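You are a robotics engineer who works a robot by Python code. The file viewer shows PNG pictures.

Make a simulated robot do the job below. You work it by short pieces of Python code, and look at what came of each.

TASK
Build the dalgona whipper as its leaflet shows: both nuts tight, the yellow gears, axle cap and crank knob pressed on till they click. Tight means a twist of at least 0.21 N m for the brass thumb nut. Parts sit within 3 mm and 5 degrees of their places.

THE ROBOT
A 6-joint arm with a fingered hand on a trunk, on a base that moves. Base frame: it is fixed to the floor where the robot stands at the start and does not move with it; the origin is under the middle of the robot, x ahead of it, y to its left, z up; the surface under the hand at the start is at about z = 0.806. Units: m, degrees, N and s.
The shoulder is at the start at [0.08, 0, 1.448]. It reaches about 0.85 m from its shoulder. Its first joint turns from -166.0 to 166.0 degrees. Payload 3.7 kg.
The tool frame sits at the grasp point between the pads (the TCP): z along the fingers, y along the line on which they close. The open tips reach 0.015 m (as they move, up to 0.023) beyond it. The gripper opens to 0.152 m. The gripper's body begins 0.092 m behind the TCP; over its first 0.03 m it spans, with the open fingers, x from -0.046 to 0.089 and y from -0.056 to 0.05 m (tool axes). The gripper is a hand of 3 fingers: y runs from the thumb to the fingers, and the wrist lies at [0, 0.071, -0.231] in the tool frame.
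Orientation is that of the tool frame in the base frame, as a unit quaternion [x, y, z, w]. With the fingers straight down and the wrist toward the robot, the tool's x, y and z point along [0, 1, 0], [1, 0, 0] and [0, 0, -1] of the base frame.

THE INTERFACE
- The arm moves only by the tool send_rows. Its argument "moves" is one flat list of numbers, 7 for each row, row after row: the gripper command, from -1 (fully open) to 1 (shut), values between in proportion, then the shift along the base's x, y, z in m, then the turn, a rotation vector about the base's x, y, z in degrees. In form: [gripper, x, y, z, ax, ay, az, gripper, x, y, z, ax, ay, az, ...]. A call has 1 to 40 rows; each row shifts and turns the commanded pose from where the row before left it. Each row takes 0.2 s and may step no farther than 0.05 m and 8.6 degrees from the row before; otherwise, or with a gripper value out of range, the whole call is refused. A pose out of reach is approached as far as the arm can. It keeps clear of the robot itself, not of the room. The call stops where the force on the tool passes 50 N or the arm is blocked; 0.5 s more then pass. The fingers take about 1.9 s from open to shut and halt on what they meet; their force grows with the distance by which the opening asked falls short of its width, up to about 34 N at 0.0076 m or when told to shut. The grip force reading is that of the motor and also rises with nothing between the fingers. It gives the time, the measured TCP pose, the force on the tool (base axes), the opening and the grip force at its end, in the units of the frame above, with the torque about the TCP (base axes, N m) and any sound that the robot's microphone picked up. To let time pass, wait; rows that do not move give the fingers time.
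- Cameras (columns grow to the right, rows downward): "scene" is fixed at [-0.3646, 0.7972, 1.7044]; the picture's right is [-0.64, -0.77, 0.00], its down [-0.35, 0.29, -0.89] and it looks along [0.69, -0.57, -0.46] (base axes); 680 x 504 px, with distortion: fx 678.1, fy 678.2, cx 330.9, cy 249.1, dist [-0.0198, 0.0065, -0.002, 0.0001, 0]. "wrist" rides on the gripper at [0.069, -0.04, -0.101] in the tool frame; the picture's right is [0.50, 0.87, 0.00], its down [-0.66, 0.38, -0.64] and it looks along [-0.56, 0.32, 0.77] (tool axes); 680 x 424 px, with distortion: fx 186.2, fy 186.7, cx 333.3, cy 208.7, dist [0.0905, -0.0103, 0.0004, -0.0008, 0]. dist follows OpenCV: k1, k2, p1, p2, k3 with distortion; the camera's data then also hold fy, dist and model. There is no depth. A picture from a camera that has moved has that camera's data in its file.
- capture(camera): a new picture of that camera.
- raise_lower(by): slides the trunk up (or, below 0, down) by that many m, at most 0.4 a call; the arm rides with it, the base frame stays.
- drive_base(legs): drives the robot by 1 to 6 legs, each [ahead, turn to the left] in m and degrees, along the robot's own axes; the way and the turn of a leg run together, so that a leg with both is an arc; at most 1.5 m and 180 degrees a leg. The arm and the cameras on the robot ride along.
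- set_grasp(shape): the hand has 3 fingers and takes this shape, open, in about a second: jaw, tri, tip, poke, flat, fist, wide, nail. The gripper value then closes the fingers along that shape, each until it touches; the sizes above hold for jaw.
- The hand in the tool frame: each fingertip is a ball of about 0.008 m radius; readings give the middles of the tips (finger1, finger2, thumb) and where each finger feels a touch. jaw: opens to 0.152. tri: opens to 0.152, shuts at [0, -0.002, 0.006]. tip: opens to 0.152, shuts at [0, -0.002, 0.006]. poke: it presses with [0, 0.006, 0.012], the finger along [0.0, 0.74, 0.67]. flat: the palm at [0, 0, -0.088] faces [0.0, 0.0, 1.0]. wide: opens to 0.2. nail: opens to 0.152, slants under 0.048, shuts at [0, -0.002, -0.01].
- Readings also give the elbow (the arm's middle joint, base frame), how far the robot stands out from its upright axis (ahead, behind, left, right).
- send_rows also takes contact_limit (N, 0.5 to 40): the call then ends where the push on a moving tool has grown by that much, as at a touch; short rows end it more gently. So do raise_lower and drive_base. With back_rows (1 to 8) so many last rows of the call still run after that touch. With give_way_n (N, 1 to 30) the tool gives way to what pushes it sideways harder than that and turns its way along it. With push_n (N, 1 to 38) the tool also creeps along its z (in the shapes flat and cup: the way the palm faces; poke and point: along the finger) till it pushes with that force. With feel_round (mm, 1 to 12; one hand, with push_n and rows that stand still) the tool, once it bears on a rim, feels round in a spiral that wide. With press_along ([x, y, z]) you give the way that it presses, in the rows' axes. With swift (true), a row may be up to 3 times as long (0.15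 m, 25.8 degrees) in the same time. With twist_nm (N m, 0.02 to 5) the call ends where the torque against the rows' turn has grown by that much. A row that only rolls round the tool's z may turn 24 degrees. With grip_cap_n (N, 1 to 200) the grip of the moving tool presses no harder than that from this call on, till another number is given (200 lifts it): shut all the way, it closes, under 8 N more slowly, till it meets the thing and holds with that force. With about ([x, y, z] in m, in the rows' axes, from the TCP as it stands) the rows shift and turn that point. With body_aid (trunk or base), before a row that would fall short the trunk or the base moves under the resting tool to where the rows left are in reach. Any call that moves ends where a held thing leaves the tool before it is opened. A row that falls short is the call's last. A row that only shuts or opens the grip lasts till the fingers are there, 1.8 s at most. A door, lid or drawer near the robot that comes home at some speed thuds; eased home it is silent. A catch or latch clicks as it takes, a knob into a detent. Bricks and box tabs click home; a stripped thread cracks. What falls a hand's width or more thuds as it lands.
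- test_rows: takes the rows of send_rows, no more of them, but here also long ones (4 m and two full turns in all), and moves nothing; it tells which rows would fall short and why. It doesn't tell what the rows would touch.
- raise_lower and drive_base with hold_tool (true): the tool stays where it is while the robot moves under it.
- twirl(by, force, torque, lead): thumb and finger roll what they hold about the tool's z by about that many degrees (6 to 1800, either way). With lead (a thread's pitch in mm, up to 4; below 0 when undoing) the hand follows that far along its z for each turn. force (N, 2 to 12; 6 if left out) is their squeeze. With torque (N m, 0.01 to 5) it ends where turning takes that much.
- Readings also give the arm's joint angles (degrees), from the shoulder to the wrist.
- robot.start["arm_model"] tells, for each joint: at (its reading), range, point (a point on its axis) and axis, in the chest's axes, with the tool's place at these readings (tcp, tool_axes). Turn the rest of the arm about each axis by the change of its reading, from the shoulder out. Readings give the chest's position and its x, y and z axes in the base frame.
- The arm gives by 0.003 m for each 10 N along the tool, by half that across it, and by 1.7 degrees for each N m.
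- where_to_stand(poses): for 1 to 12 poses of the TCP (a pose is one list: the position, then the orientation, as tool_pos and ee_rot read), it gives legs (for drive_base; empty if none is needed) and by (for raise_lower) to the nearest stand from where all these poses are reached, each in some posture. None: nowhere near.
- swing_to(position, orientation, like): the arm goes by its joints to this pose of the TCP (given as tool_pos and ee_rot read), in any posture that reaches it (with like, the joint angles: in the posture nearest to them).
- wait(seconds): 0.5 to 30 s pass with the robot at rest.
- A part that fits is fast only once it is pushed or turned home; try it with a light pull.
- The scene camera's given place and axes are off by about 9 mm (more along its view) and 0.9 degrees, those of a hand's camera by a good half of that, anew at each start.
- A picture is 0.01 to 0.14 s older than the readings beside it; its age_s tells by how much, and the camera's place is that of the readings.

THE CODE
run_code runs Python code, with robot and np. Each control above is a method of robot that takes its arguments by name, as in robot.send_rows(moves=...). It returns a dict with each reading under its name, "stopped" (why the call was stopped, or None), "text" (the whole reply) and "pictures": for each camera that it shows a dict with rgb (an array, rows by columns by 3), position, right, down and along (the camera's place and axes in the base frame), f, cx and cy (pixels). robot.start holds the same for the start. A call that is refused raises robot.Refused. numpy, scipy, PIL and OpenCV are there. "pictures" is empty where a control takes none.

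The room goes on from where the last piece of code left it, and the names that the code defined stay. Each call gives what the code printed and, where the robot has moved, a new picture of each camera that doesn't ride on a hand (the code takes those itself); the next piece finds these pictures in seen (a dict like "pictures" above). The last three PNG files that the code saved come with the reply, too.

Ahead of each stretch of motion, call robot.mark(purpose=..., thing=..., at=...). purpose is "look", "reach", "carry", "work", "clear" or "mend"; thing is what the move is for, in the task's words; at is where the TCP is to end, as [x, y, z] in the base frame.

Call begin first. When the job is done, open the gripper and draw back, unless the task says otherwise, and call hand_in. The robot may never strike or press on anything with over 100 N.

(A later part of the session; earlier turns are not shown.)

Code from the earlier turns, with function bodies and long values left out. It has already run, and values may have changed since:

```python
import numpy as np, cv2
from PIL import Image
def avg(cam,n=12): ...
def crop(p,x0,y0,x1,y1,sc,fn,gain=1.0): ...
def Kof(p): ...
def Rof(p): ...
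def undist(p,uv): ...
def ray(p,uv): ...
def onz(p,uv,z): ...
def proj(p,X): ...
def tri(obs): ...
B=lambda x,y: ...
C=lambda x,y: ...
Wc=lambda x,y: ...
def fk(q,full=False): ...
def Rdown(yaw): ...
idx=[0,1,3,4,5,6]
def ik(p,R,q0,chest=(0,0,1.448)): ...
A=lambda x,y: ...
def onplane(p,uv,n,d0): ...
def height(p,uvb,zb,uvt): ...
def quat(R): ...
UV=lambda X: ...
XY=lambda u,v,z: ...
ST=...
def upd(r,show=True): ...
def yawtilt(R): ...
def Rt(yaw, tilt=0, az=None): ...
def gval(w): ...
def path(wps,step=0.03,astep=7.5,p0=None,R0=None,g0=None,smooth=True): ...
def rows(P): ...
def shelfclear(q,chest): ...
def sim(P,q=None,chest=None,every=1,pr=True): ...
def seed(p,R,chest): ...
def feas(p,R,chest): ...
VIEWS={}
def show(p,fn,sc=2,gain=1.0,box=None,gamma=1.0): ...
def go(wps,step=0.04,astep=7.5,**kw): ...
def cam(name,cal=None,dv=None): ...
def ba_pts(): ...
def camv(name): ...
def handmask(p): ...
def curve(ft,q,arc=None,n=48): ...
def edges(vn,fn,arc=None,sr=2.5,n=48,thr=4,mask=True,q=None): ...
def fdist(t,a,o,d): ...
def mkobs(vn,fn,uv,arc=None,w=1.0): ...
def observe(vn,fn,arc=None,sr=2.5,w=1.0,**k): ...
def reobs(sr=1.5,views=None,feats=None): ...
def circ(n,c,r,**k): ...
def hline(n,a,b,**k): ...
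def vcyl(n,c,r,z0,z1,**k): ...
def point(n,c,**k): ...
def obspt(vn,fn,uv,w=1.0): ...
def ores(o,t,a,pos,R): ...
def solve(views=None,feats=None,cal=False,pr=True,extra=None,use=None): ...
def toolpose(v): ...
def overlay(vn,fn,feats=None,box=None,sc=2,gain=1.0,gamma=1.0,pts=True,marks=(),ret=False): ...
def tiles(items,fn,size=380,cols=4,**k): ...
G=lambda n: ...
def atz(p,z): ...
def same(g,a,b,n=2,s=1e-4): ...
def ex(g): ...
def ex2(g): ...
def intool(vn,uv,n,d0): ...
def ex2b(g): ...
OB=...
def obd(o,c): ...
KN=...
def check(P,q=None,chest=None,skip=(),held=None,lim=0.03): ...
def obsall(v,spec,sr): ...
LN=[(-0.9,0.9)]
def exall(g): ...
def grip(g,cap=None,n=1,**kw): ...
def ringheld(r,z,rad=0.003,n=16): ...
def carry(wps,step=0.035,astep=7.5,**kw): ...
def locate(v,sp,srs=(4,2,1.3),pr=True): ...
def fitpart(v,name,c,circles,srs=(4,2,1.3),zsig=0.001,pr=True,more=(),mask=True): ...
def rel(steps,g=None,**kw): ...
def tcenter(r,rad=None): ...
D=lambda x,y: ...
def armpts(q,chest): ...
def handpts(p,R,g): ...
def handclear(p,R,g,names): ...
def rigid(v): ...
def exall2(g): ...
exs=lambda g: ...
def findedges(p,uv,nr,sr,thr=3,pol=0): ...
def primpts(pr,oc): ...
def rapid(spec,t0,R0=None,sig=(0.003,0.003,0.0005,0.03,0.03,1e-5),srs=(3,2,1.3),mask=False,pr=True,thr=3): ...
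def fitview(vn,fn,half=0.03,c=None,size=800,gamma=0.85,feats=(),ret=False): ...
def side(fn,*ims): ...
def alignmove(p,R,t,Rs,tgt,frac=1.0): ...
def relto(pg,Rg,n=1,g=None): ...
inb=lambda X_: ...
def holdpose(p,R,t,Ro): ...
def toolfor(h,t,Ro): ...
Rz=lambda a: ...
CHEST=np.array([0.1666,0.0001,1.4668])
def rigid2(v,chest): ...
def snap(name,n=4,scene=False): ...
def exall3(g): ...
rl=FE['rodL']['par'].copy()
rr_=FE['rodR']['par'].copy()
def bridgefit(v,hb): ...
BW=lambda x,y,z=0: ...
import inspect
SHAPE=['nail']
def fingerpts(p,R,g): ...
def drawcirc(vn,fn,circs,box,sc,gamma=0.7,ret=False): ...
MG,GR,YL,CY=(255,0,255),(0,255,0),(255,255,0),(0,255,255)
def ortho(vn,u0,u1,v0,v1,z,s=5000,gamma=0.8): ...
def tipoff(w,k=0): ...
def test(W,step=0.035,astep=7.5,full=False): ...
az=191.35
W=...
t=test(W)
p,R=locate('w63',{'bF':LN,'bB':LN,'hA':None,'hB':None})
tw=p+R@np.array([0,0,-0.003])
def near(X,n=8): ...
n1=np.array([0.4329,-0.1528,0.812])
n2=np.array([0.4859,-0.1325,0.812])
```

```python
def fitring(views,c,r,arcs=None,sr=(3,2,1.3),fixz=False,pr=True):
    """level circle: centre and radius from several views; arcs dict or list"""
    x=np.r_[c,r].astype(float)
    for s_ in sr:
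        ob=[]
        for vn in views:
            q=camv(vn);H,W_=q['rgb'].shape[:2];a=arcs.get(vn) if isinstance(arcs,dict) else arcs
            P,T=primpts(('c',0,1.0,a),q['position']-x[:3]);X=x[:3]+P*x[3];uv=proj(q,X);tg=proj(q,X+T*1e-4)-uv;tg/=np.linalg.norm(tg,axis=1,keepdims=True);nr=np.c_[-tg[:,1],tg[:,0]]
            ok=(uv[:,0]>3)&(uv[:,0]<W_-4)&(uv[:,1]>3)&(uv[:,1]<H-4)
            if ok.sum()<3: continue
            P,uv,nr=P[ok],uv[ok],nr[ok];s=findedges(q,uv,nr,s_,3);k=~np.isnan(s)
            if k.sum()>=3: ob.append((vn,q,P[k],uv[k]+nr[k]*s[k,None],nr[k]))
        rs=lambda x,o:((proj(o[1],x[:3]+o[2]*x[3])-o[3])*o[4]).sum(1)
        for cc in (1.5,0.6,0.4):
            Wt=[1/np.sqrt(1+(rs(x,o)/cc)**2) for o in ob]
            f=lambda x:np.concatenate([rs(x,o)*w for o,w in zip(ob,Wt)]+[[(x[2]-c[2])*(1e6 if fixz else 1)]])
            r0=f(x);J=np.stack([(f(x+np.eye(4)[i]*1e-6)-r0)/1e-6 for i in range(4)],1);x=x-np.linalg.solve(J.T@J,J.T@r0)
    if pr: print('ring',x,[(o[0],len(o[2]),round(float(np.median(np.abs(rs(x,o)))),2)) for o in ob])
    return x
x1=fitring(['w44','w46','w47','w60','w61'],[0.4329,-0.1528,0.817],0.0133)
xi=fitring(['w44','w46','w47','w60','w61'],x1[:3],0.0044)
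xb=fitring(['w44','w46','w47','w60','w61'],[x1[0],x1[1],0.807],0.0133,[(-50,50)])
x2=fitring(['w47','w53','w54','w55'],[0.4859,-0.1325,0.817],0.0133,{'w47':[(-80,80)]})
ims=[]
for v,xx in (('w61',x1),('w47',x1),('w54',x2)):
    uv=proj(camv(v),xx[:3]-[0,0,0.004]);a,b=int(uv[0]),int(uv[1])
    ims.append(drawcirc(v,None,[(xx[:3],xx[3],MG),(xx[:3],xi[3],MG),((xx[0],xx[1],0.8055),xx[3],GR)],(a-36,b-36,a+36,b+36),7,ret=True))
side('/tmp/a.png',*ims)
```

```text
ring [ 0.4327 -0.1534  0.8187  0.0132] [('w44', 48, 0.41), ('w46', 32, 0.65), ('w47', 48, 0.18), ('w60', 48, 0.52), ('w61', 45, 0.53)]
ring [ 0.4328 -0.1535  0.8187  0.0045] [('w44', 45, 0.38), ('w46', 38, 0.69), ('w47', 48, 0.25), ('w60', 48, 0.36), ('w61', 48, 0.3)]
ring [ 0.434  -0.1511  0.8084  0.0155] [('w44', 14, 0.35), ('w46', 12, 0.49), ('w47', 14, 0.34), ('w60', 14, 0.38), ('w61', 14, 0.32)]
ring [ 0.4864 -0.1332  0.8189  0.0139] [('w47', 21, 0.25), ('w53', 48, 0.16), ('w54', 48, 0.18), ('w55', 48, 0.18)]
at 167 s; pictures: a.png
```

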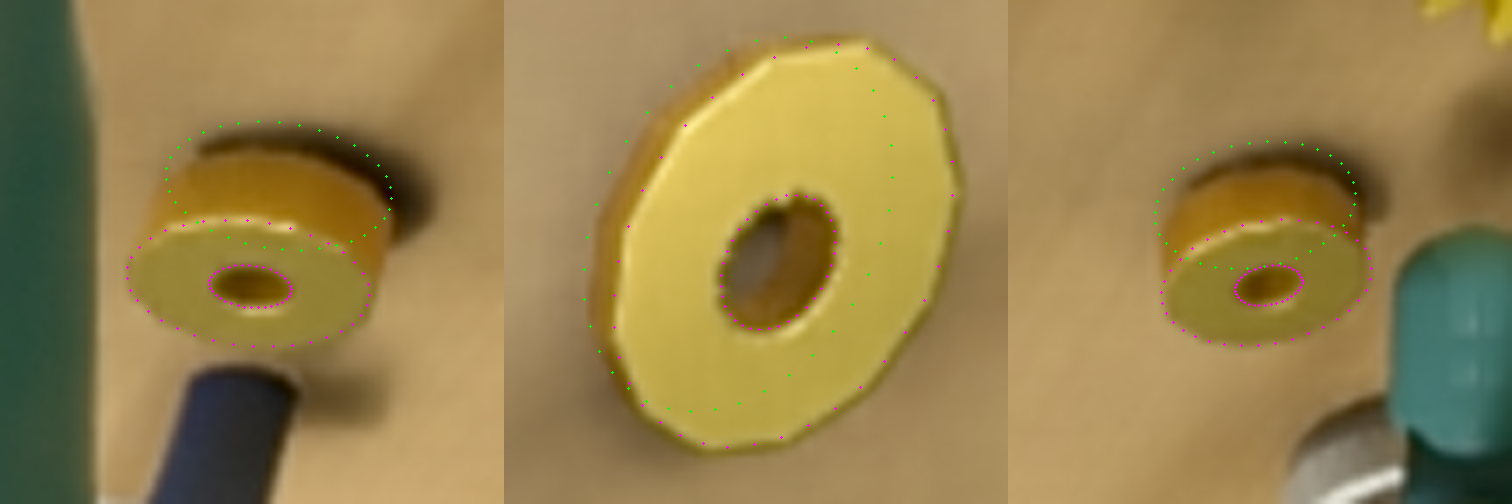

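```python
nut1=np.array([0.4327,-0.1534,0.8187]);nut2=np.array([0.4862,-0.1331,0.8187])
robot.mark(purpose='clear',thing='second washer',at=[rl[0],rl[1],0.975])
r=rel([(0,0,0),(0,0,0.012),(0,0,0.02),(0.004,-0.01,0.022)],g=gval(0.03))
snap('w64',scene=True)
drawcirc('w64','/tmp/a.png',[((rl[0],rl[1],0.926),0.008,MG),((rl[0],rl[1],0.942),0.004,YL)],(290,120,384,214),9)
robot.mark(purpose='reach',thing='brass thumb nut',at=[nut2[0],nut2[1],0.822])
r=upd(robot.set_grasp(shape='tip'));ST['g']=-1.0;SHAPE[0]='tip';print(r['fingertips'])
for psi in (70,80,90,100):
    W=[((0.47,0.21,0.995),Rt(155),gval(0.10)),((0.52,0.06,0.975),Rt(125),gval(0.07)),((0.505,-0.07,0.90),Rt(psi+10),gval(0.05)),((nut2[0],nut2[1],0.845),Rt(psi),gval(0.045))]
    test(W+[((nut2[0],nut2[1],0.822),None,None)]);check(path(W+[((nut2[0],nut2[1],0.822),None,None)],0.04),chest=CHEST,lim=0.02,skip=['nut2','mat','table'])
```

```text
t 169.2 p [0.4083 0.2985 0.978 ] yaw 169.61 tilt 0.36 F [-0.5, -0.3, -0.1] T [-0.02, 0.0, 0.02] w 0.0287 gf 0.0 q [-73.3, 6.2, 0.0, 108.3, -41.2, -104.8, -110.8] STOP: None
   > joints allow a turn about the tool's z of: [10.0, -60.0]
t 170.1 p [0.4082 0.299  0.9779] yaw 169.61 tilt 0.36 F [-0.5, -0.5, 0.0] T [0.02, -0.02, -0.01] w 0.146 gf 0.0 q [-73.3, 6.3, 0.0, 108.2, -41.2, -104.8, -110.8] STOP: None
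[[0.0715, 0.0421, 0.0069], [-0.0716, 0.0423, 0.0062], [0.0006, -0.083, 0.0051]]
19 rows: every row is in reach
fingertips at the last pose, as now bent (base frame): [[0.432, -0.069, 0.814], [0.567, -0.118, 0.815], [0.457, -0.211, 0.816]]
rows 17 joint margin (np.float64(7.8), 4, 'j6') end q [ 14.  -3.  85. -40. -87. -80.]
   {'knob/finger': (0.0074, 17), 'yg1/finger': (0.0135, 17), 'axle/finger': (0.0152, 4), 'rail1/finger': (0.0172, 17)}
18 rows: every row is in reach
fingertips at the last pose, as now bent (base frame): [[0.422, -0.079, 0.814], [0.564, -0.104, 0.815], [0.471, -0.215, 0.816]]
rows 16 joint margin (np.float64(7.8), 4, 'j6') end q [ 14.  -5.  87. -40. -81. -88.]
   {'knob/finger': (0.0119, 16), 'axle/finger': (0.0152, 4), 'rail1/finger': (0.0157, 16), 'yg1/finger': (0.0189, 16)}
18 rows: every row is in reach
fingertips at the last pose, as now bent (base frame): [[0.413, -0.091, 0.814], [0.557, -0.091, 0.815], [0.486, -0.216, 0.816]]
rows 15 joint margin (np.float64(7.8), 4, 'j6') end q [ 15.  -7.  89. -40. -74. -96.]
   {'axle/finger': (0.0152, 4), 'rail1/finger': (0.0168, 15), 'knob/finger': (0.0186, 15)}
18 rows: every row is in reach
fingertips at the last pose, as now bent (base frame): [[0.407, -0.104, 0.814], [0.549, -0.079, 0.815], [0.5, -0.215, 0.816]]
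rows 15 joint margin (np.float64(7.8), 4, 'j6') end q [  16.   -9.   91.  -39.  -67. -105.]
   {'axle/finger': (0.0152, 4), 'nut1/finger': (0.0163, 15)}
at 170 s; pictures: scene, a.png
```

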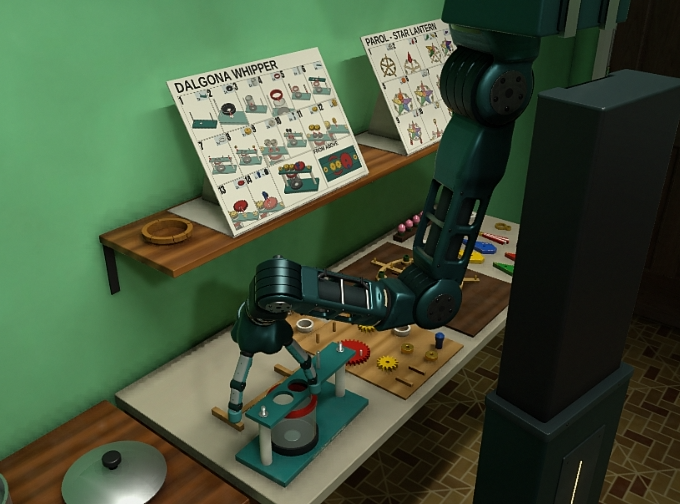

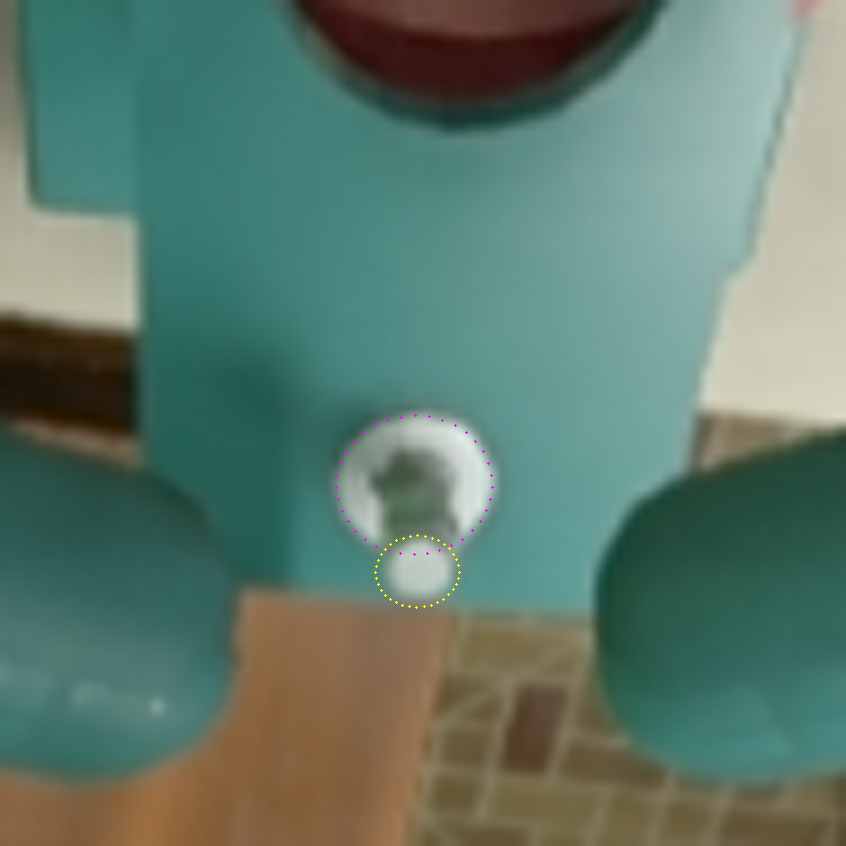

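```python
psi=100
W=[((0.47,0.21,0.997),Rt(155),gval(0.10)),((0.52,0.06,0.978),Rt(128),gval(0.07)),((0.505,-0.07,0.90),Rt(psi+8),gval(0.045)),((nut2[0],nut2[1],0.842),Rt(psi),gval(0.042),0.03)]
r=go(W,0.04)
snap('w65');p,R=locate('w65',{'matF':LN,'matR':LN,'baseR':LN})
x2=fitring(['w65'],nut2,0.0133,fixz=True);xi=fitring(['w65'],nut2,0.0045,fixz=True);print(x2[:3]-p)
overlay('w65','/tmp/a.png',None,None,2,marks=[x2[:3]])
```

```text
t 173.5 p [ 0.4856 -0.1307  0.8423] yaw 100.33 tilt 0.23 F [0.3, 0.0, 0.1] T [0.02, 0.0, 0.01] w 0.0425 gf 0.1 q [14.9, -10.0, 0.0, 96.3, -38.1, -71.2, -107.4] STOP: None
   > joints allow a turn about the tool's z of: [80.0, -40.0]
w65 dtool mm [ 0.   0.2 -0.1] deg [ 0.01 -0.   -0.01] sd [0.2 0.3 0.4]
   {'matF': (30, 0.08), 'matR': (13, 0.08)}
   tool [ 0.4857 -0.1302  0.8422] yaw 100.26 tilt 0.18 z axis [ 0.0004 -0.0032 -1.    ]
ring [ 0.486  -0.1337  0.8187  0.0132] [('w65', 48, 0.2)]
ring [ 0.4861 -0.1336  0.8187  0.0045] [('w65', 48, 0.19)]
[ 0.0003 -0.0035 -0.0235]
at 173 s; pictures: scene, a.png
```

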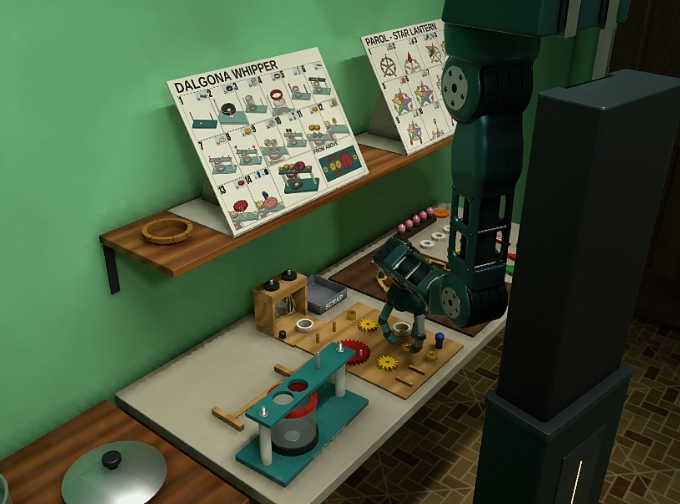

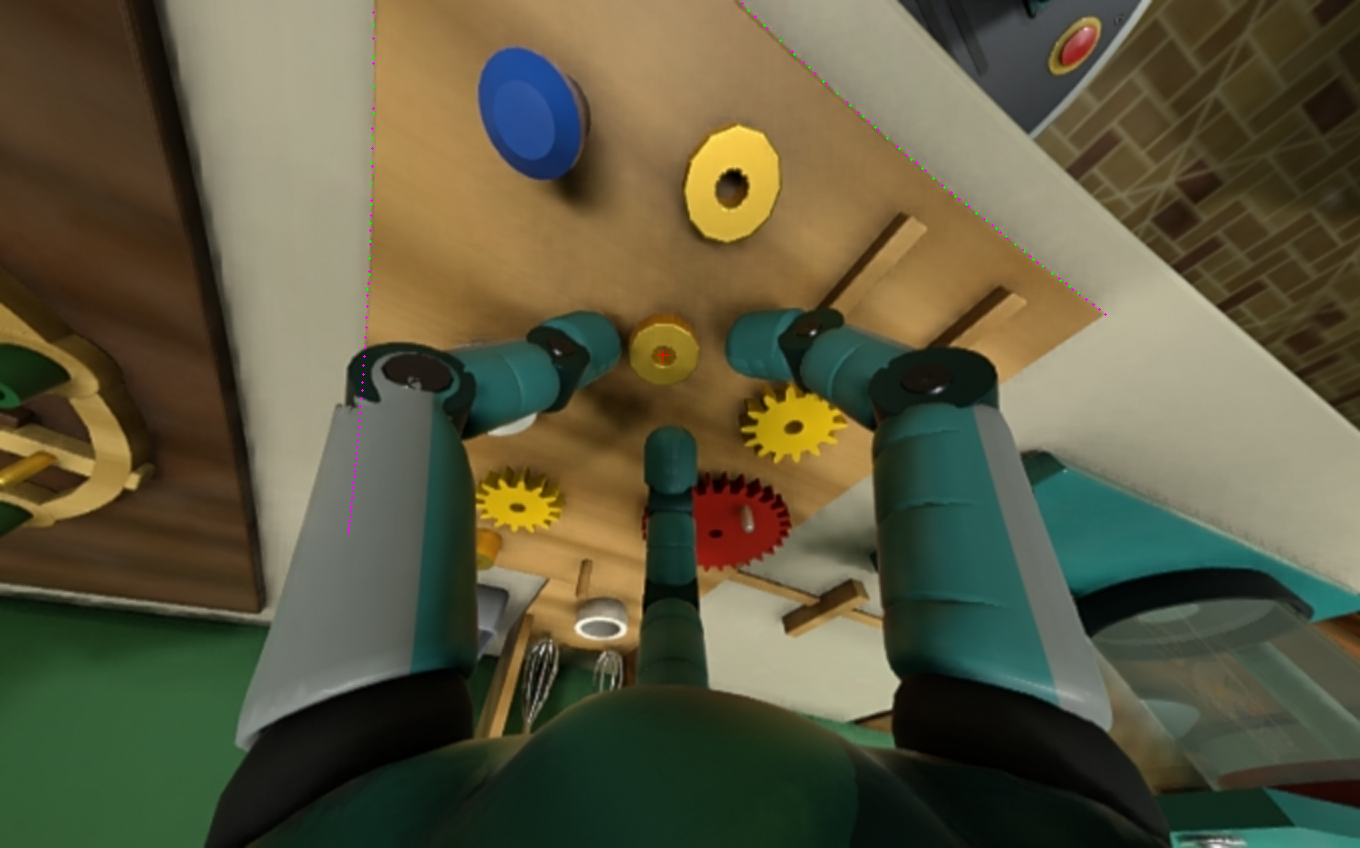

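```python
r=rel([(0.0003,-0.0035,-0.011),(0,0,-0.0095)],contact_limit=3)
r=grip(1.0,cap=12,n=2)
if r.get('touch') and all(r['touch']): print(tcenter(r))
snap('w66');p,R=locate('w66',{'matF':LN,'matR':LN})
x2=fitring(['w66'],nut2,0.0133,fixz=True);print(R.T@(x2[:3]-p))
show(VIEWS['w66'],'/tmp/a.png',6,box=(263,140,403,260),gamma=0.8)
```

```text
t 174.8 p [ 0.4857 -0.135   0.8222] yaw 100.33 tilt 0.23 F [-2.0, 0.9, 1.2] T [-0.01, -0.01, 0.03] w 0.0427 gf 0.1 q [15.9, -8.9, 0.0, 90.6, -39.0, -67.0, -105.2] STOP: None
   > touch: [-, [-0.0242, 0.015, 0.0159], -]
   > joints allow a turn about the tool's z of: [90.0, -40.0]
t 176.2 p [ 0.4855 -0.135   0.8218] yaw 100.33 tilt 0.26 F [-0.1, 0.1, 0.0] T [-0.03, 0.0, -0.01] w 0.0224 gf 12.8 q [15.9, -8.9, 0.0, 90.6, -39.0, -67.0, -105.2] STOP: None
   > mean force: [0.25, 0.33, 1.05]
   > touch: [[0.0112, 0.0092, 0.0051], [-0.013, 0.0071, 0.0062], [-0.0009, -0.0113, 0.0059]]
   > joints allow a turn about the tool's z of: [90.0, -40.0]
   tips [[0.0169, 0.0102, 0.0046], [-0.018, 0.0099, 0.0066], [-0.0003, -0.017, 0.006]]
[-0.0004  0.0022  0.0135]
w66 dtool mm [ 0.   0.2 -0.1] deg [ 0.01 -0.01 -0.03] sd [0.2 0.3 0.4]
   {'matF': (31, 0.09), 'matR': (11, 0.11)}
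   tool [ 0.4858 -0.1343  0.8214] yaw 100.27 tilt 0.19 z axis [-0.0005 -0.0033 -1.    ]
ring [ 0.4861 -0.1321  0.8187  0.0135] [('w66', 44, 0.29)]
[-0.0006  0.0021  0.0027]
at 176 s; pictures: scene, a.png
```

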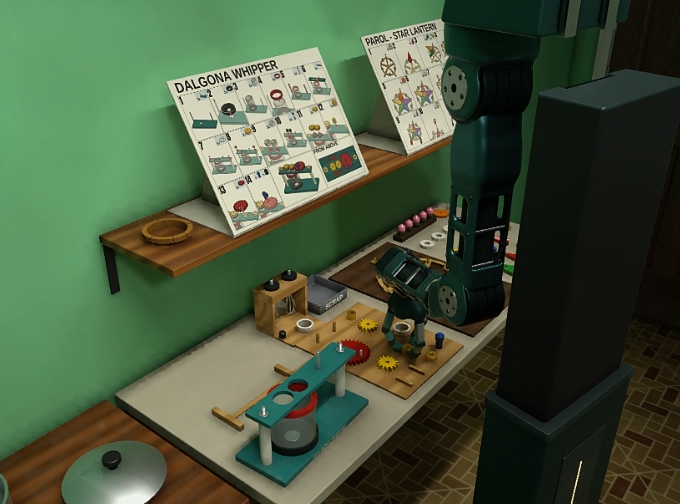

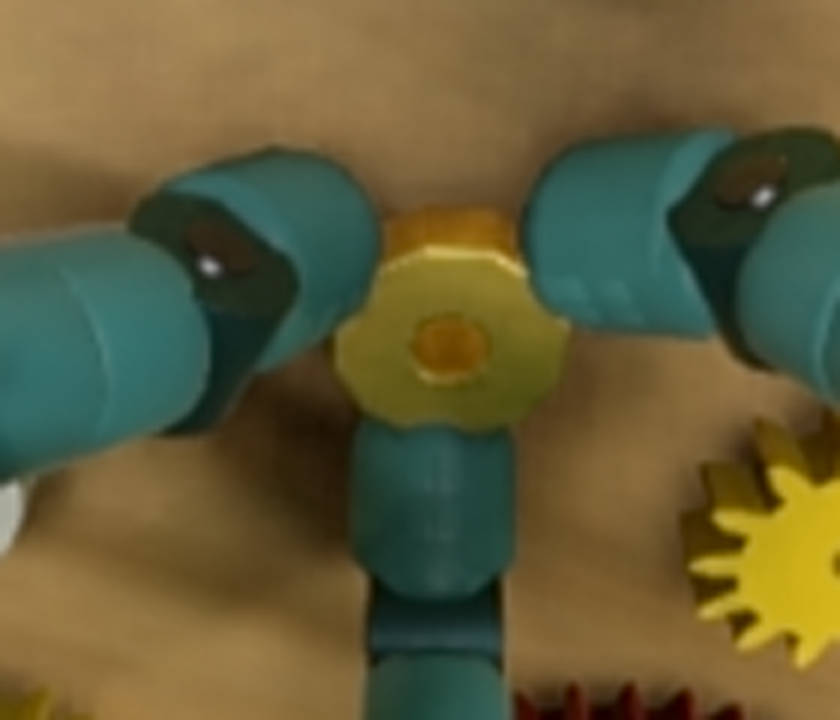

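```python
robot.mark(purpose='carry',thing='brass thumb nut',at=[rr_[0],rr_[1],0.958])
hn=np.array([-0.0005,0.0021,0.0027]);Rg=Rt(132);pt=np.array([rr_[0],rr_[1],0.942+0.013+0.007])-Rg@hn;print(pt)
p=ST['p'].copy()
W=[(p+[0,0,0.02],None,1.0,0.01),((0.492,-0.06,0.91),Rt(112),1.0),((0.478,0.04,0.972),Rt(128),1.0),(pt+[0.002,-0.006,0.007],Rg,1.0),(pt,Rg,1.0)]
t=test(W);check(path(W,0.035),chest=CHEST,lim=0.02,skip=['nut2','mat','table'],held=[((0,0.002,0.009),0.0135)])
if 'every row' in t:
    r=carry(W)
    snap('w67',scene=True);p,R=locate('w67',{'bF':LN,'bB':LN,'bR':LN,'hA':None,'baseF':LN,'baseR':LN})
    NM=[('c',0,0.0133,[(-30,30),(80,140),(220,280)]),('c',0,0.0045,None),('c',-0.009,0.0133,[(-25,25)])]
    t,Ro=rapid({'w67':NM},p+R@hn,sig=(0.001,0.001,0.0004,0.02,0.02,1e-5),srs=(2,1.3));print(R.T@(t-p),t[:2]-np.array(rr_[:2]))
    side('/tmp/a.png',fitview('w67',None,0.025,ret=True),drawcirc('Sw67',None,[(t,0.0133,MG),(t-[0,0,0.013],0.008,MG),((rr_[0],rr_[1],0.942),0.004,YL)],(315,315,365,365),16,ret=True))
```

```text
[0.4641 0.0838 0.9647]
12 rows: every row is in reach
fingertips at the last pose, as now bent (base frame): [[0.445, 0.078, 0.959], [0.471, 0.101, 0.958], [0.476, 0.069, 0.958]]
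rows 12 joint margin (np.float64(9.5), 11, 'j6') end q [ -39.  -12.  125.  -42. -105. -108.]
   {'rodR/held': (-0.0008, 12), 'rodR/finger': (0.0074, 12), 'br0/held': (0.0182, 12), 'br1/held': (0.0182, 12)}
t 179.1 p [0.4643 0.0813 0.966 ] yaw 131.58 tilt 0.32 F [-0.6, 1.2, -0.9] T [0.0, 0.04, -0.03] w 0.0221 gf 12.0 q [-38.5, -12.3, 0.0, 125.0, -41.9, -105.2, -107.3] STOP: None
   > touch: [[0.011, 0.0086, 0.006], [-0.0124, 0.0072, 0.0059], [-0.0008, -0.0117, 0.0062]]
   > joints allow a turn about the tool's z of: [10.0, -60.0]
w67 dtool mm [ 0.2  0.2 -0.3] deg [ 0.04 -0.04  0.06] sd [0.3 0.2 0.2]
   {'bF': (23, 0.48), 'bB': (30, 0.22), 'bR': (31, 0.17), 'hA': (46, 0.16), 'baseF': (19, 0.2), 'baseR': (43, 0.08)}
   tool [0.464  0.0818 0.9643] yaw 131.66 tilt 0.28 z axis [ 0.0047 -0.0014 -1.    ]
fit [0.4631 0.0838 0.962 ] axis [-0.0009 -0.0104  0.9999] yaw -0.00 sd [ 0.1   0.2   0.32 11.76 15.5   0.01] [('w67', 'c', 24, 0.36), ('w67', 'c', 48, 0.29), ('w67', 'c', 7, 0.15)]
[-0.0007  0.0021  0.0022] [-0.     -0.0019]
at 179 s; pictures: scene, a.png
```

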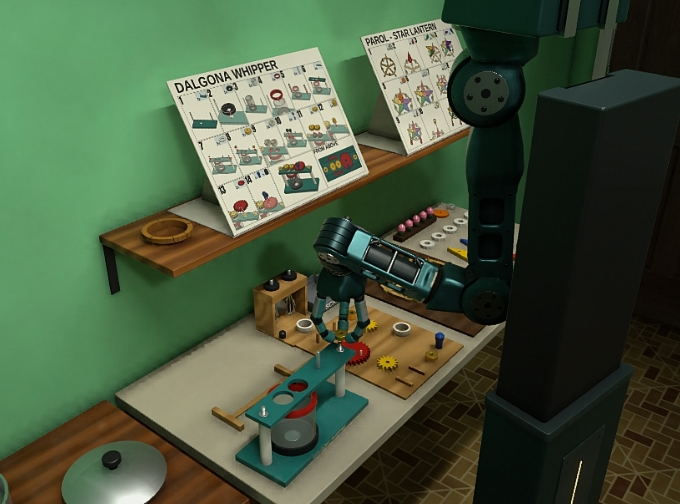

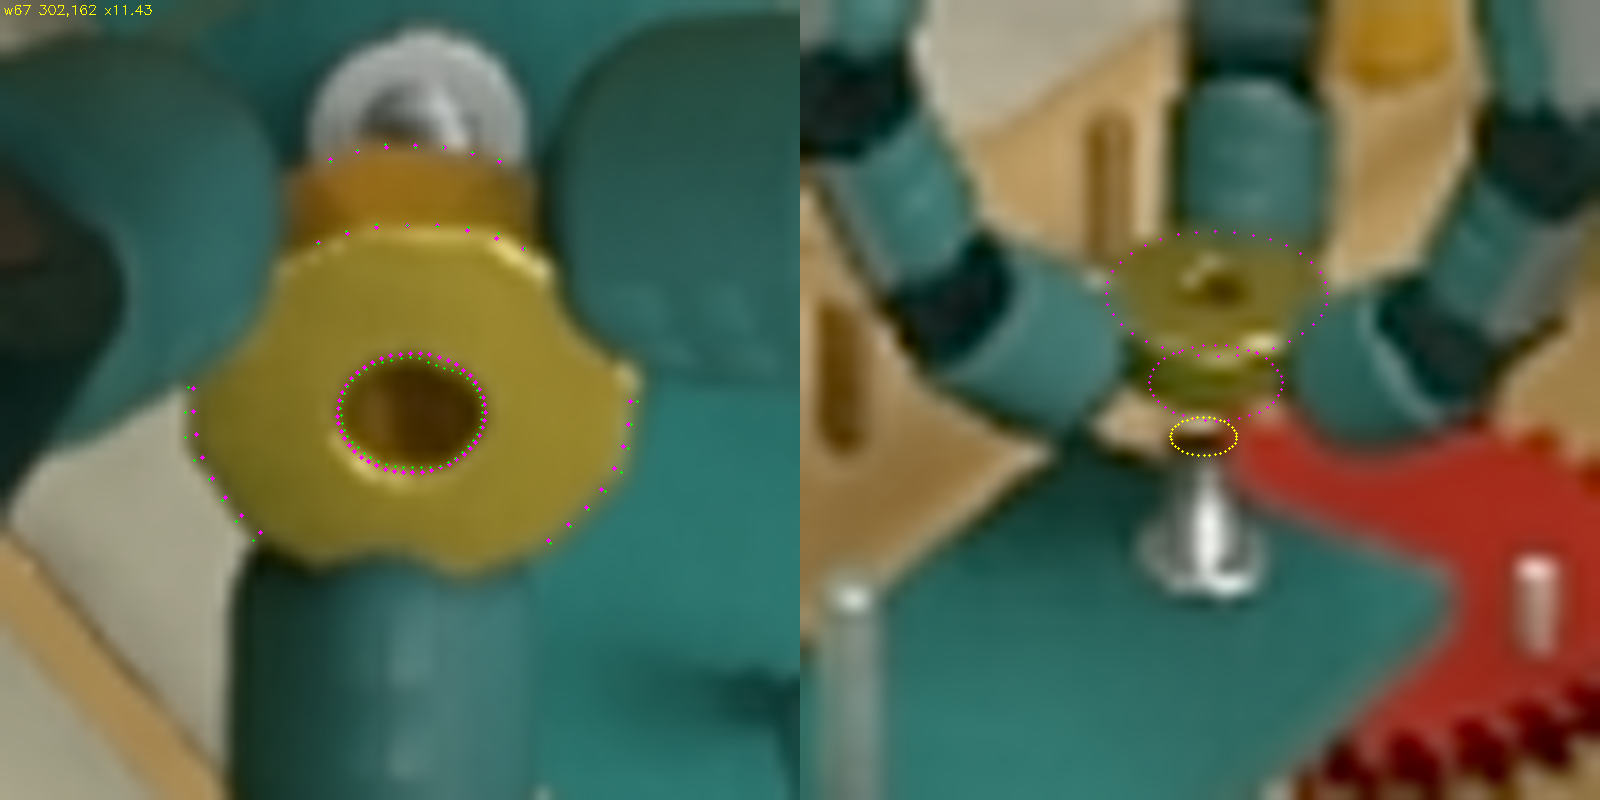

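```python
r=rel([(0.0002,0.0019,-0.003),(0,0,-0.002),(0,0,-0.002),(0,0,-0.002),(0,0,-0.002),(0,0,-0.002),(0,0,-0.003),(0,0,-0.003),(0,0,-0.003)],g=1.0,contact_limit=3.0)
def nutview(name,rod,left=False,hn_=None):
    snap(name,scene=True)
    p,R=locate(name,{'bF':LN,'bB':LN,'hA':None,'hB':None} if left else {'bF':LN,'bB':LN,'bR':LN,'hA':None,'baseF':LN,'baseR':LN})
    t,Ro=rapid({name:NM},p+R@(hn if hn_ is None else hn_),sig=(0.001,0.001,0.0006,0.02,0.02,1e-5),srs=(2,1.3));print('in hand',R.T@(t-p),'off rod',t[:2]-np.array(rod[:2]),'bottom',t[2]-0.013)
    uv=proj(camv('S'+name),np.array([rod[0],rod[1],0.94]));a,b=int(uv[0]),int(uv[1])
    side('/tmp/a.png',fitview(name,None,0.025,ret=True),drawcirc('S'+name,None,[(t,0.0133,MG),((rod[0],rod[1],0.926),0.008,YL)],(a-25,b-25,a+25,b+25),16,ret=True))
    return p,R,t,Ro
p,R,t,Ro=nutview('w68',rr_)
```

```text
t 181.6 p [0.4639 0.0834 0.9464] yaw 131.58 tilt 0.36 F [-0.1, -0.5, 1.6] T [-0.01, -0.03, -0.01] w 0.0218 gf 11.7 q [-38.9, -12.8, 0.0, 121.2, -41.2, -102.1, -104.0] STOP: stopped in row 9: the force on the tool changed by as much as was asked; the commanded pose now lies on the row's line, as far along as the tool got
   > touch: [[0.0113, 0.0088, 0.0049], [-0.013, 0.0072, 0.0069], [-0.0004, -0.0115, 0.0061]]
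   > joints allow a turn about the tool's z of: [20.0, -50.0]
   > stopped in row 9: the force on the tool changed by as much as was asked; the commanded pose now lies on the row's line, as far along as the tool got
w68 dtool mm [ 0.1 -0.4 -0.5] deg [0.05 0.01 0.07] sd [0.3 0.2 0.2]
   {'bF': (20, 0.47), 'bB': (32, 0.29), 'bR': (22, 0.14), 'hA': (46, 0.2), 'baseF': (17, 0.13), 'baseR': (44, 0.13)}
   tool [0.4641 0.0839 0.9451] yaw 131.72 tilt 0.27 z axis [ 0.0047  0.001  -1.    ]
fit [0.4628 0.0855 0.9433] axis [-0.0053 -0.0088  0.9999] yaw -0.00 sd [ 0.1   0.25  0.38 11.81 15.49  0.01] [('w68', 'c', 24, 0.28), ('w68', 'c', 48, 0.15), ('w68', 'c', 7, 0.3)]
in hand [-0.      0.0021  0.0017] off rod [-0.0003 -0.0001] bottom 0.9303402029480828
at 182 s; pictures: scene, a.png
```

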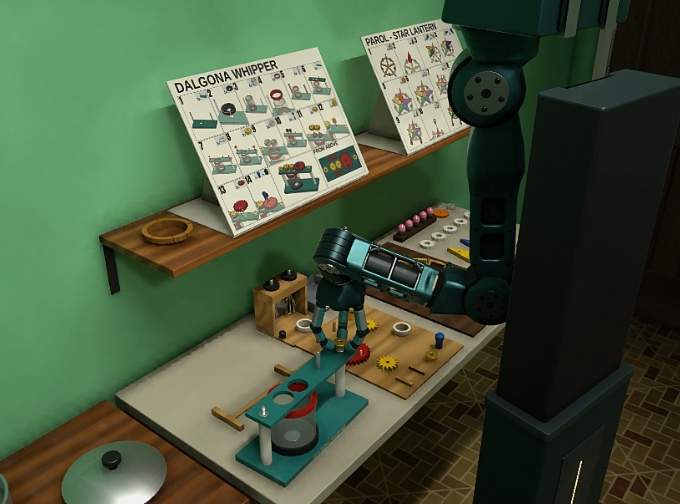

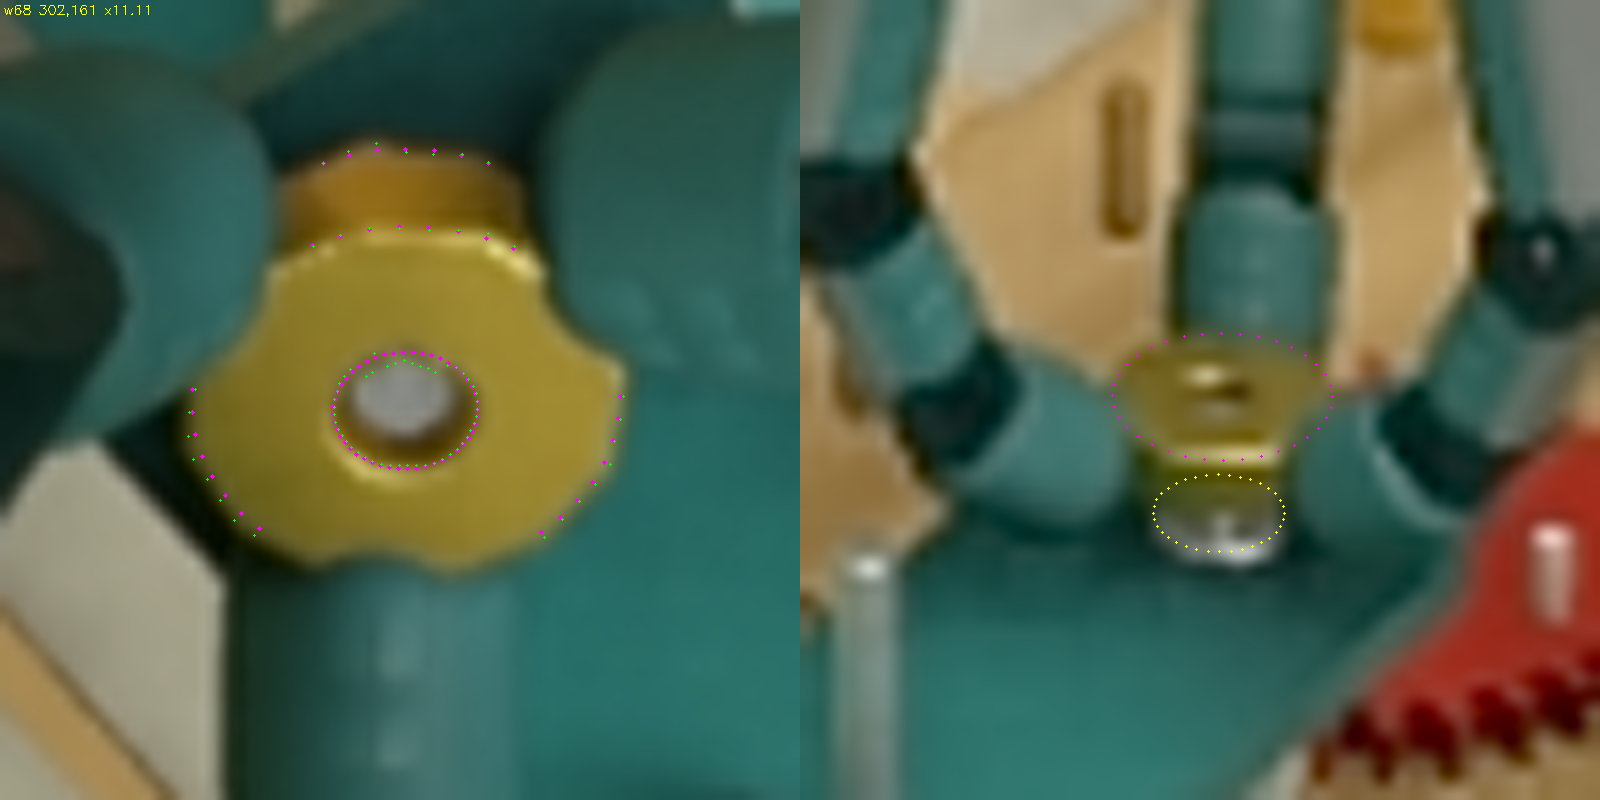

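```python
robot.mark(purpose='work',thing='brass thumb nut',at=[0.464,0.084,0.941])
r=upd(robot.twirl(by=360,force=6,torque=0.28,lead=1.25));print(r['fingertips']);print(r['text'][-600:])
p,R,t,Ro=nutview('w69',rr_)
```

```text
t 246.9 p [0.4638 0.0842 0.9424] yaw 130.71 tilt 1.02 F [0.9, 0.2, 0.7] T [0.03, -0.02, 0.0] w 0.0324 gf 0.1 q [-38.8, -13.3, 0.0, 121.1, -40.9, -101.6, -102.4] STOP: None
   > mean force: [-0.81, 0.0, 0.17]
   > fingers rolled: 270.0
   > strokes: 9
[[0.0206, 0.0119, 0.0056], [-0.0218, 0.0118, 0.0057], [0.0006, -0.0241, 0.0062]]
tact_force: [0.9, 0.2, 0.7]
mean force: [-0.81, 0.0, 0.17]
ft_torque: [0.03, -0.02, 0.0]
grip_width: 0.0324
grip_force: 0.1
shape: tip
fingertips: [[0.0206, 0.0119, 0.0056], [-0.0218, 0.0118, 0.0057], [0.0006, -0.0241, 0.0062]]
joint angles: [-38.8, -13.3, 0.0, 121.1, -40.9, -101.6, -102.4]
elbow: [0.2128, -0.0289, 1.1263]
trunk travel left (down, up): [-0.827, 0.013]
robot x, y, heading: [0.1629, -0.0004, 0.1]
stands out: [0.349, 0.268, 0.304, 0.304]
chest position: [0.1669, 0.0009, 1.4673]
chest axes: [[1.0, -0.0001, 0.0], [0.0001, 1.0, 0.0], [0.0, 0.0, 1.0]]
fingers rolled: 270.0
strokes: 9
w69 dtool mm [ 0.  -0.  -0.3] deg [ 0.06 -0.    0.04] sd [0.2 0.2 0.2]
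   {'bF': (24, 0.71), 'bB': (35, 0.3), 'bR': (24, 0.14), 'hA': (48, 0.28), 'baseF': (19, 0.13), 'baseR': (44, 0.16)}
   tool [0.4635 0.0844 0.9423] yaw 130.76 tilt 1.05 z axis [ 0.0127  0.0133 -0.9998]
fit [0.4628 0.0863 0.9411] axis [ 0.0095 -0.0181  0.9998] yaw 0.00 sd [ 0.1   0.26  0.39 11.4  15.5   0.01] [('w69', 'c', 19, 0.41), ('w69', 'c', 41, 0.09), ('w69', 'c', 7, 0.28)]
in hand [-0.0007  0.0019  0.0012] off rod [-0.0002  0.0007] bottom 0.9281254204410146
at 247 s; pictures: scene, a.png
```

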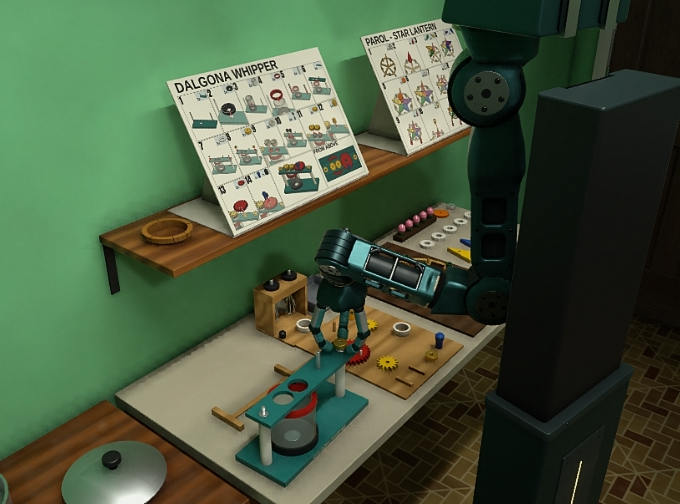

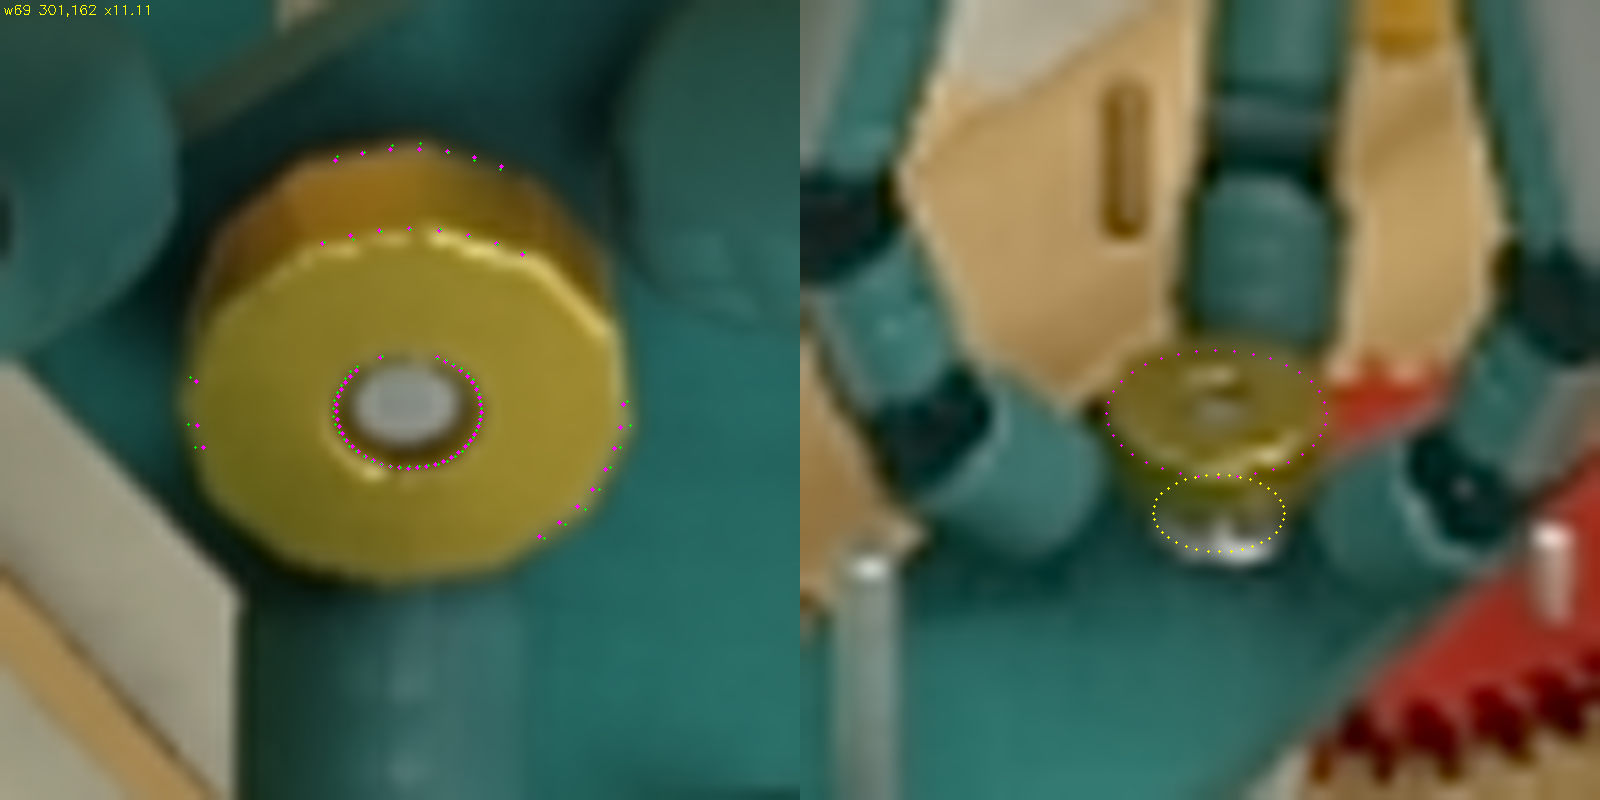

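```python
def scenediff(a,b,box,sc=4,fn='/tmp/b.png'):
    A=VIEWS[a]['rgb'].astype(float)[box[1]:box[3],box[0]:box[2]];B=VIEWS[b]['rgb'].astype(float)[box[1]:box[3],box[0]:box[2]]
    D=np.clip(128+(B-A)*2,0,255);im=np.hstack([B,D]).astype(np.uint8);Image.fromarray(cv2.resize(im,None,fx=sc,fy=sc,interpolation=cv2.INTER_CUBIC)).save(fn)
scenediff('Sw68','Sw69',(225,320,385,495),5)
for v in ('w68','w69'):
    xi=fitring([v],[rr_[0],rr_[1],0.9415],0.003,fixz=True,sr=(1.3,1.0))
    xo=fitring([v],[rr_[0],rr_[1],0.9425],0.0133,[(-30,30),(80,140),(220,280)],fixz=True,sr=(2,1.3))
```

```text
ring [0.463  0.0858 0.9415 0.0028] [('w68', 48, 0.12)]
ring [0.4631 0.0863 0.9425 0.0137] [('w68', 24, 0.15)]
ring [0.4627 0.0855 0.9415 0.0029] [('w69', 48, 0.08)]
ring [0.4628 0.0856 0.9425 0.0137] [('w69', 24, 0.13)]
at 247 s; pictures: b.png
```

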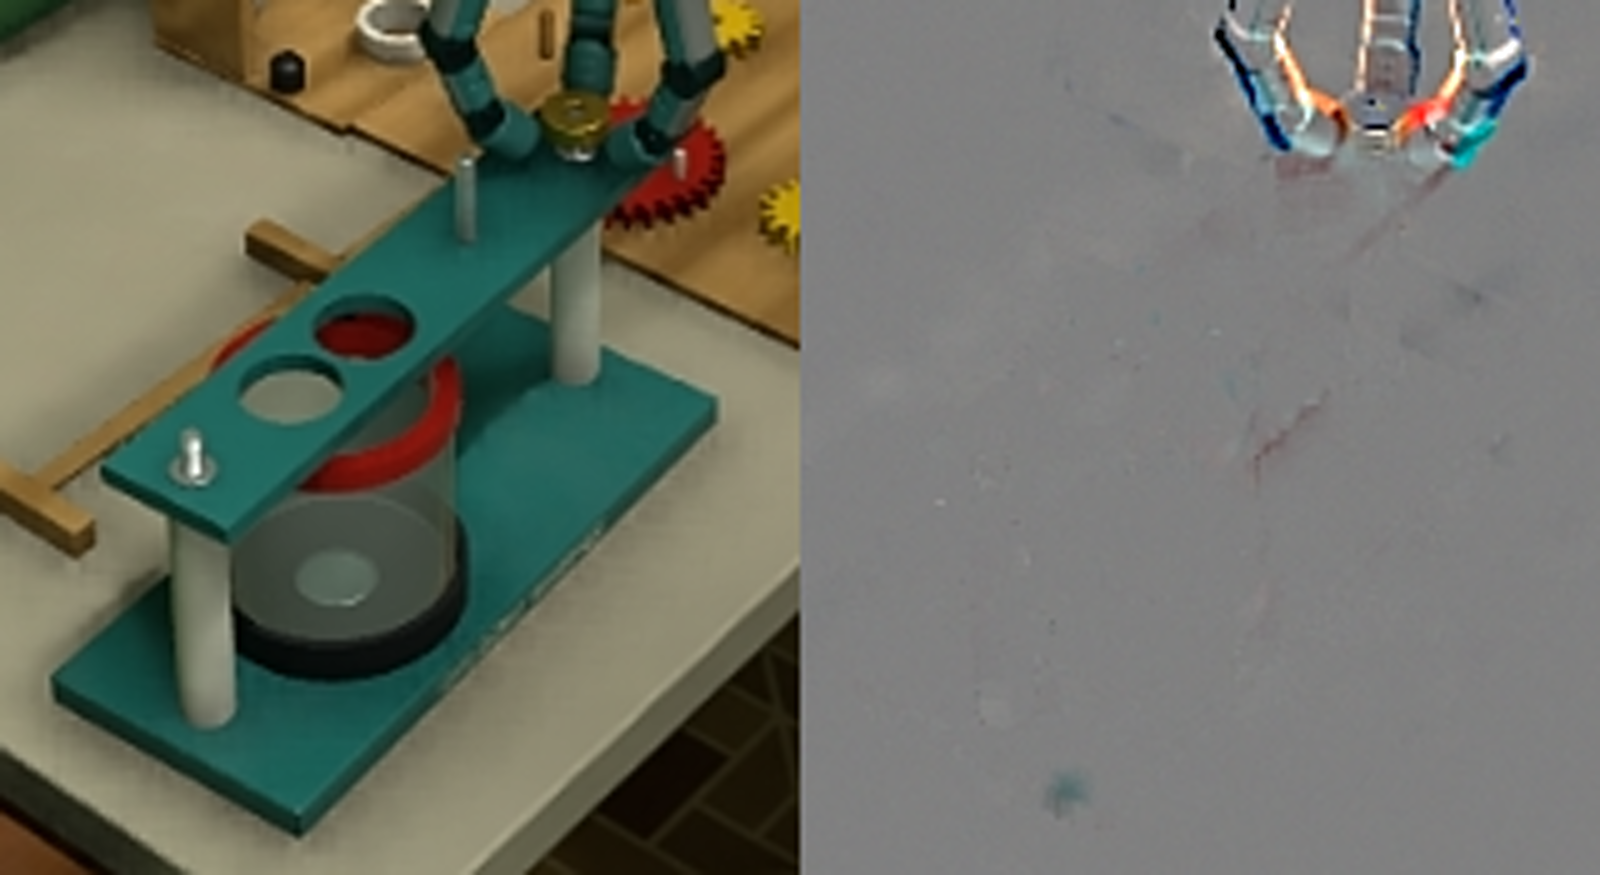

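```python
ST['g']=gval(0.0324)
c=np.array([rr_[0],rr_[1],0.9445])
hx=np.array([-0.0005,0.002,0])
def at(psi,z=0.9435,c=c): return (np.array([c[0],c[1],z])-Rt(psi)@hx,Rt(psi),None)
for psi in (170,180,190,200,210,115,110,105):
    print(psi,end=' ');t=robot.test_rows(moves=rows(path([at(psi)],0.03,7.5)))['text'];print(t[:150].replace('\n',' '))
    q=ST['q'].copy()
    for p_,R_,g_ in path([at(psi)],0.03,7.5): q,e=ik(p_,R_,q,CHEST)
    print('   ',q[idx].round(0))
```

```text
170 every row is in reach fingertips at the last pose, as now bent (base frame): [[0.449, 0.066, 0.938], [0.457, 0.108, 0.938], [0.488, 0.081, 0.938]]
    [ -33.  -20.  126.  -27.  -76. -138.]
180 every row is in reach fingertips at the last pose, as now bent (base frame): [[0.453, 0.064, 0.938], [0.453, 0.106, 0.938], [0.489, 0.085, 0.938]]
    [ -30.  -21.  127.  -20.  -71. -150.]
190 every row is in reach fingertips at the last pose, as now bent (base frame): [[0.457, 0.062, 0.938], [0.45, 0.104, 0.938], [0.489, 0.089, 0.938]]
    [ -26.  -22.  128.  -11.  -67. -163.]
200 would fall short: row 9, 10 (row 9: the arm would meet the robot's body; short by 0.0 m and 3.0 degrees; no clear posture reaches the last pose from h
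    [ -22.  -22.  128.   -1.  -66. -178.]
210 would fall short: row 9, 10, 11 (row 9: the arm would meet the robot's body; short by 0.0 m and 7.0 degrees; the last pose is in reach with the trunk 
    [ -18.  -22.  128.    9.  -66. -193.]
115 every row is in reach fingertips at the last pose, as now bent (base frame): [[0.439, 0.085, 0.938], [0.478, 0.103, 0.938], [0.474, 0.062, 0.938]]
    [ -38.   -9.  118.  -43. -112.  -92.]
110 every row is in reach fingertips at the last pose, as now bent (base frame): [[0.439, 0.088, 0.938], [0.479, 0.102, 0.938], [0.472, 0.061, 0.938]]
    [ -38.   -8.  117.  -43. -116.  -89.]
105 would fall short: row 4 (row 4: joint 5 at its end (1 is at the shoulder); short by 0.002 m and 5.0 degrees; no clear posture reaches the last pose fr
    [ -37.   -7.  116.  -43. -118.  -85.]
at 247 s; pictures: scene
```

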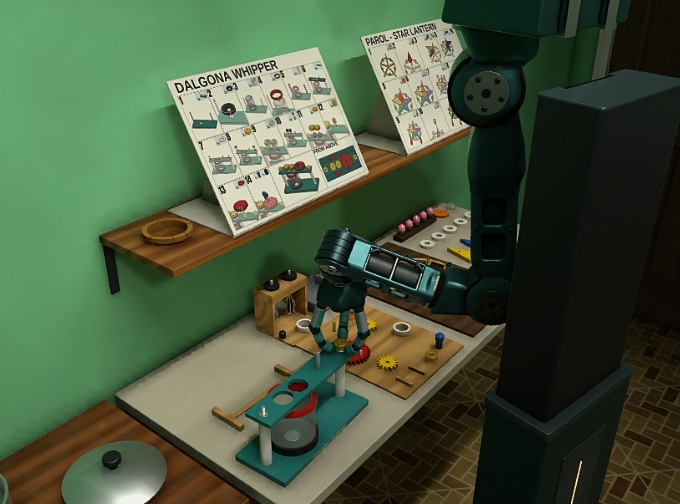

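```python
print(KN);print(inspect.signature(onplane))
def fingerjoint(vn,px,k,off):
    p,R=toolpose(vn);q=camv(vn);a=np.radians((30,150,270)[k]);d=np.array([np.cos(a),np.sin(a),0]);n=np.array([-np.sin(a),np.cos(a),0])
    oc=R.T@(q['position']-p);n=n*np.sign(n@oc)
    from scipy.optimize import least_squares
    f=lambda x:proj(q,p+R@(d*x[0]+n*off+np.array([0,0,x[1]])))-np.array(px)
    return least_squares(f,[0.04,-0.02]).x
print('w65 f1 DIP',fingerjoint('w65',(814/2,328/2),0,0.009),'PIP',fingerjoint('w65',(926/2,377/2),0,0.011),'thumb DIP',fingerjoint('w65',(565/2,347/2),2,0.009),'PIP',fingerjoint('w65',(418/2,373/2),2,0.011))
print('w66 f1 DIP',fingerjoint('w66',(263+755/6,140+182/6),0,0.009),'thumb',fingerjoint('w66',(263+222/6,140+252/6),2,0.009))
check(path([at(185)],0.03,5,g0=gval(0.038)),chest=CHEST,lim=0.02,skip=[k for k in OB if k.startswith('br')])
```

```text
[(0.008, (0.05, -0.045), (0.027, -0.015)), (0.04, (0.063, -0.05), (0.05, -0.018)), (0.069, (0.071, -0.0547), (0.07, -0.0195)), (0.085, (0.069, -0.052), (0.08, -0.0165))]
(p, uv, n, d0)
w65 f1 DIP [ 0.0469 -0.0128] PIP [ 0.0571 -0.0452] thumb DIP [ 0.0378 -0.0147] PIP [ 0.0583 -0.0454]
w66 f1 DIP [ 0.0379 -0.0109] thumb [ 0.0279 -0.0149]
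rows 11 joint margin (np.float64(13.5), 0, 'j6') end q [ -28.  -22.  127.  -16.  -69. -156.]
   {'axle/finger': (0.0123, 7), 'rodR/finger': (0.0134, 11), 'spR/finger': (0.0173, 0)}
at 247 s; pictures: none, as the robot has not moved
```

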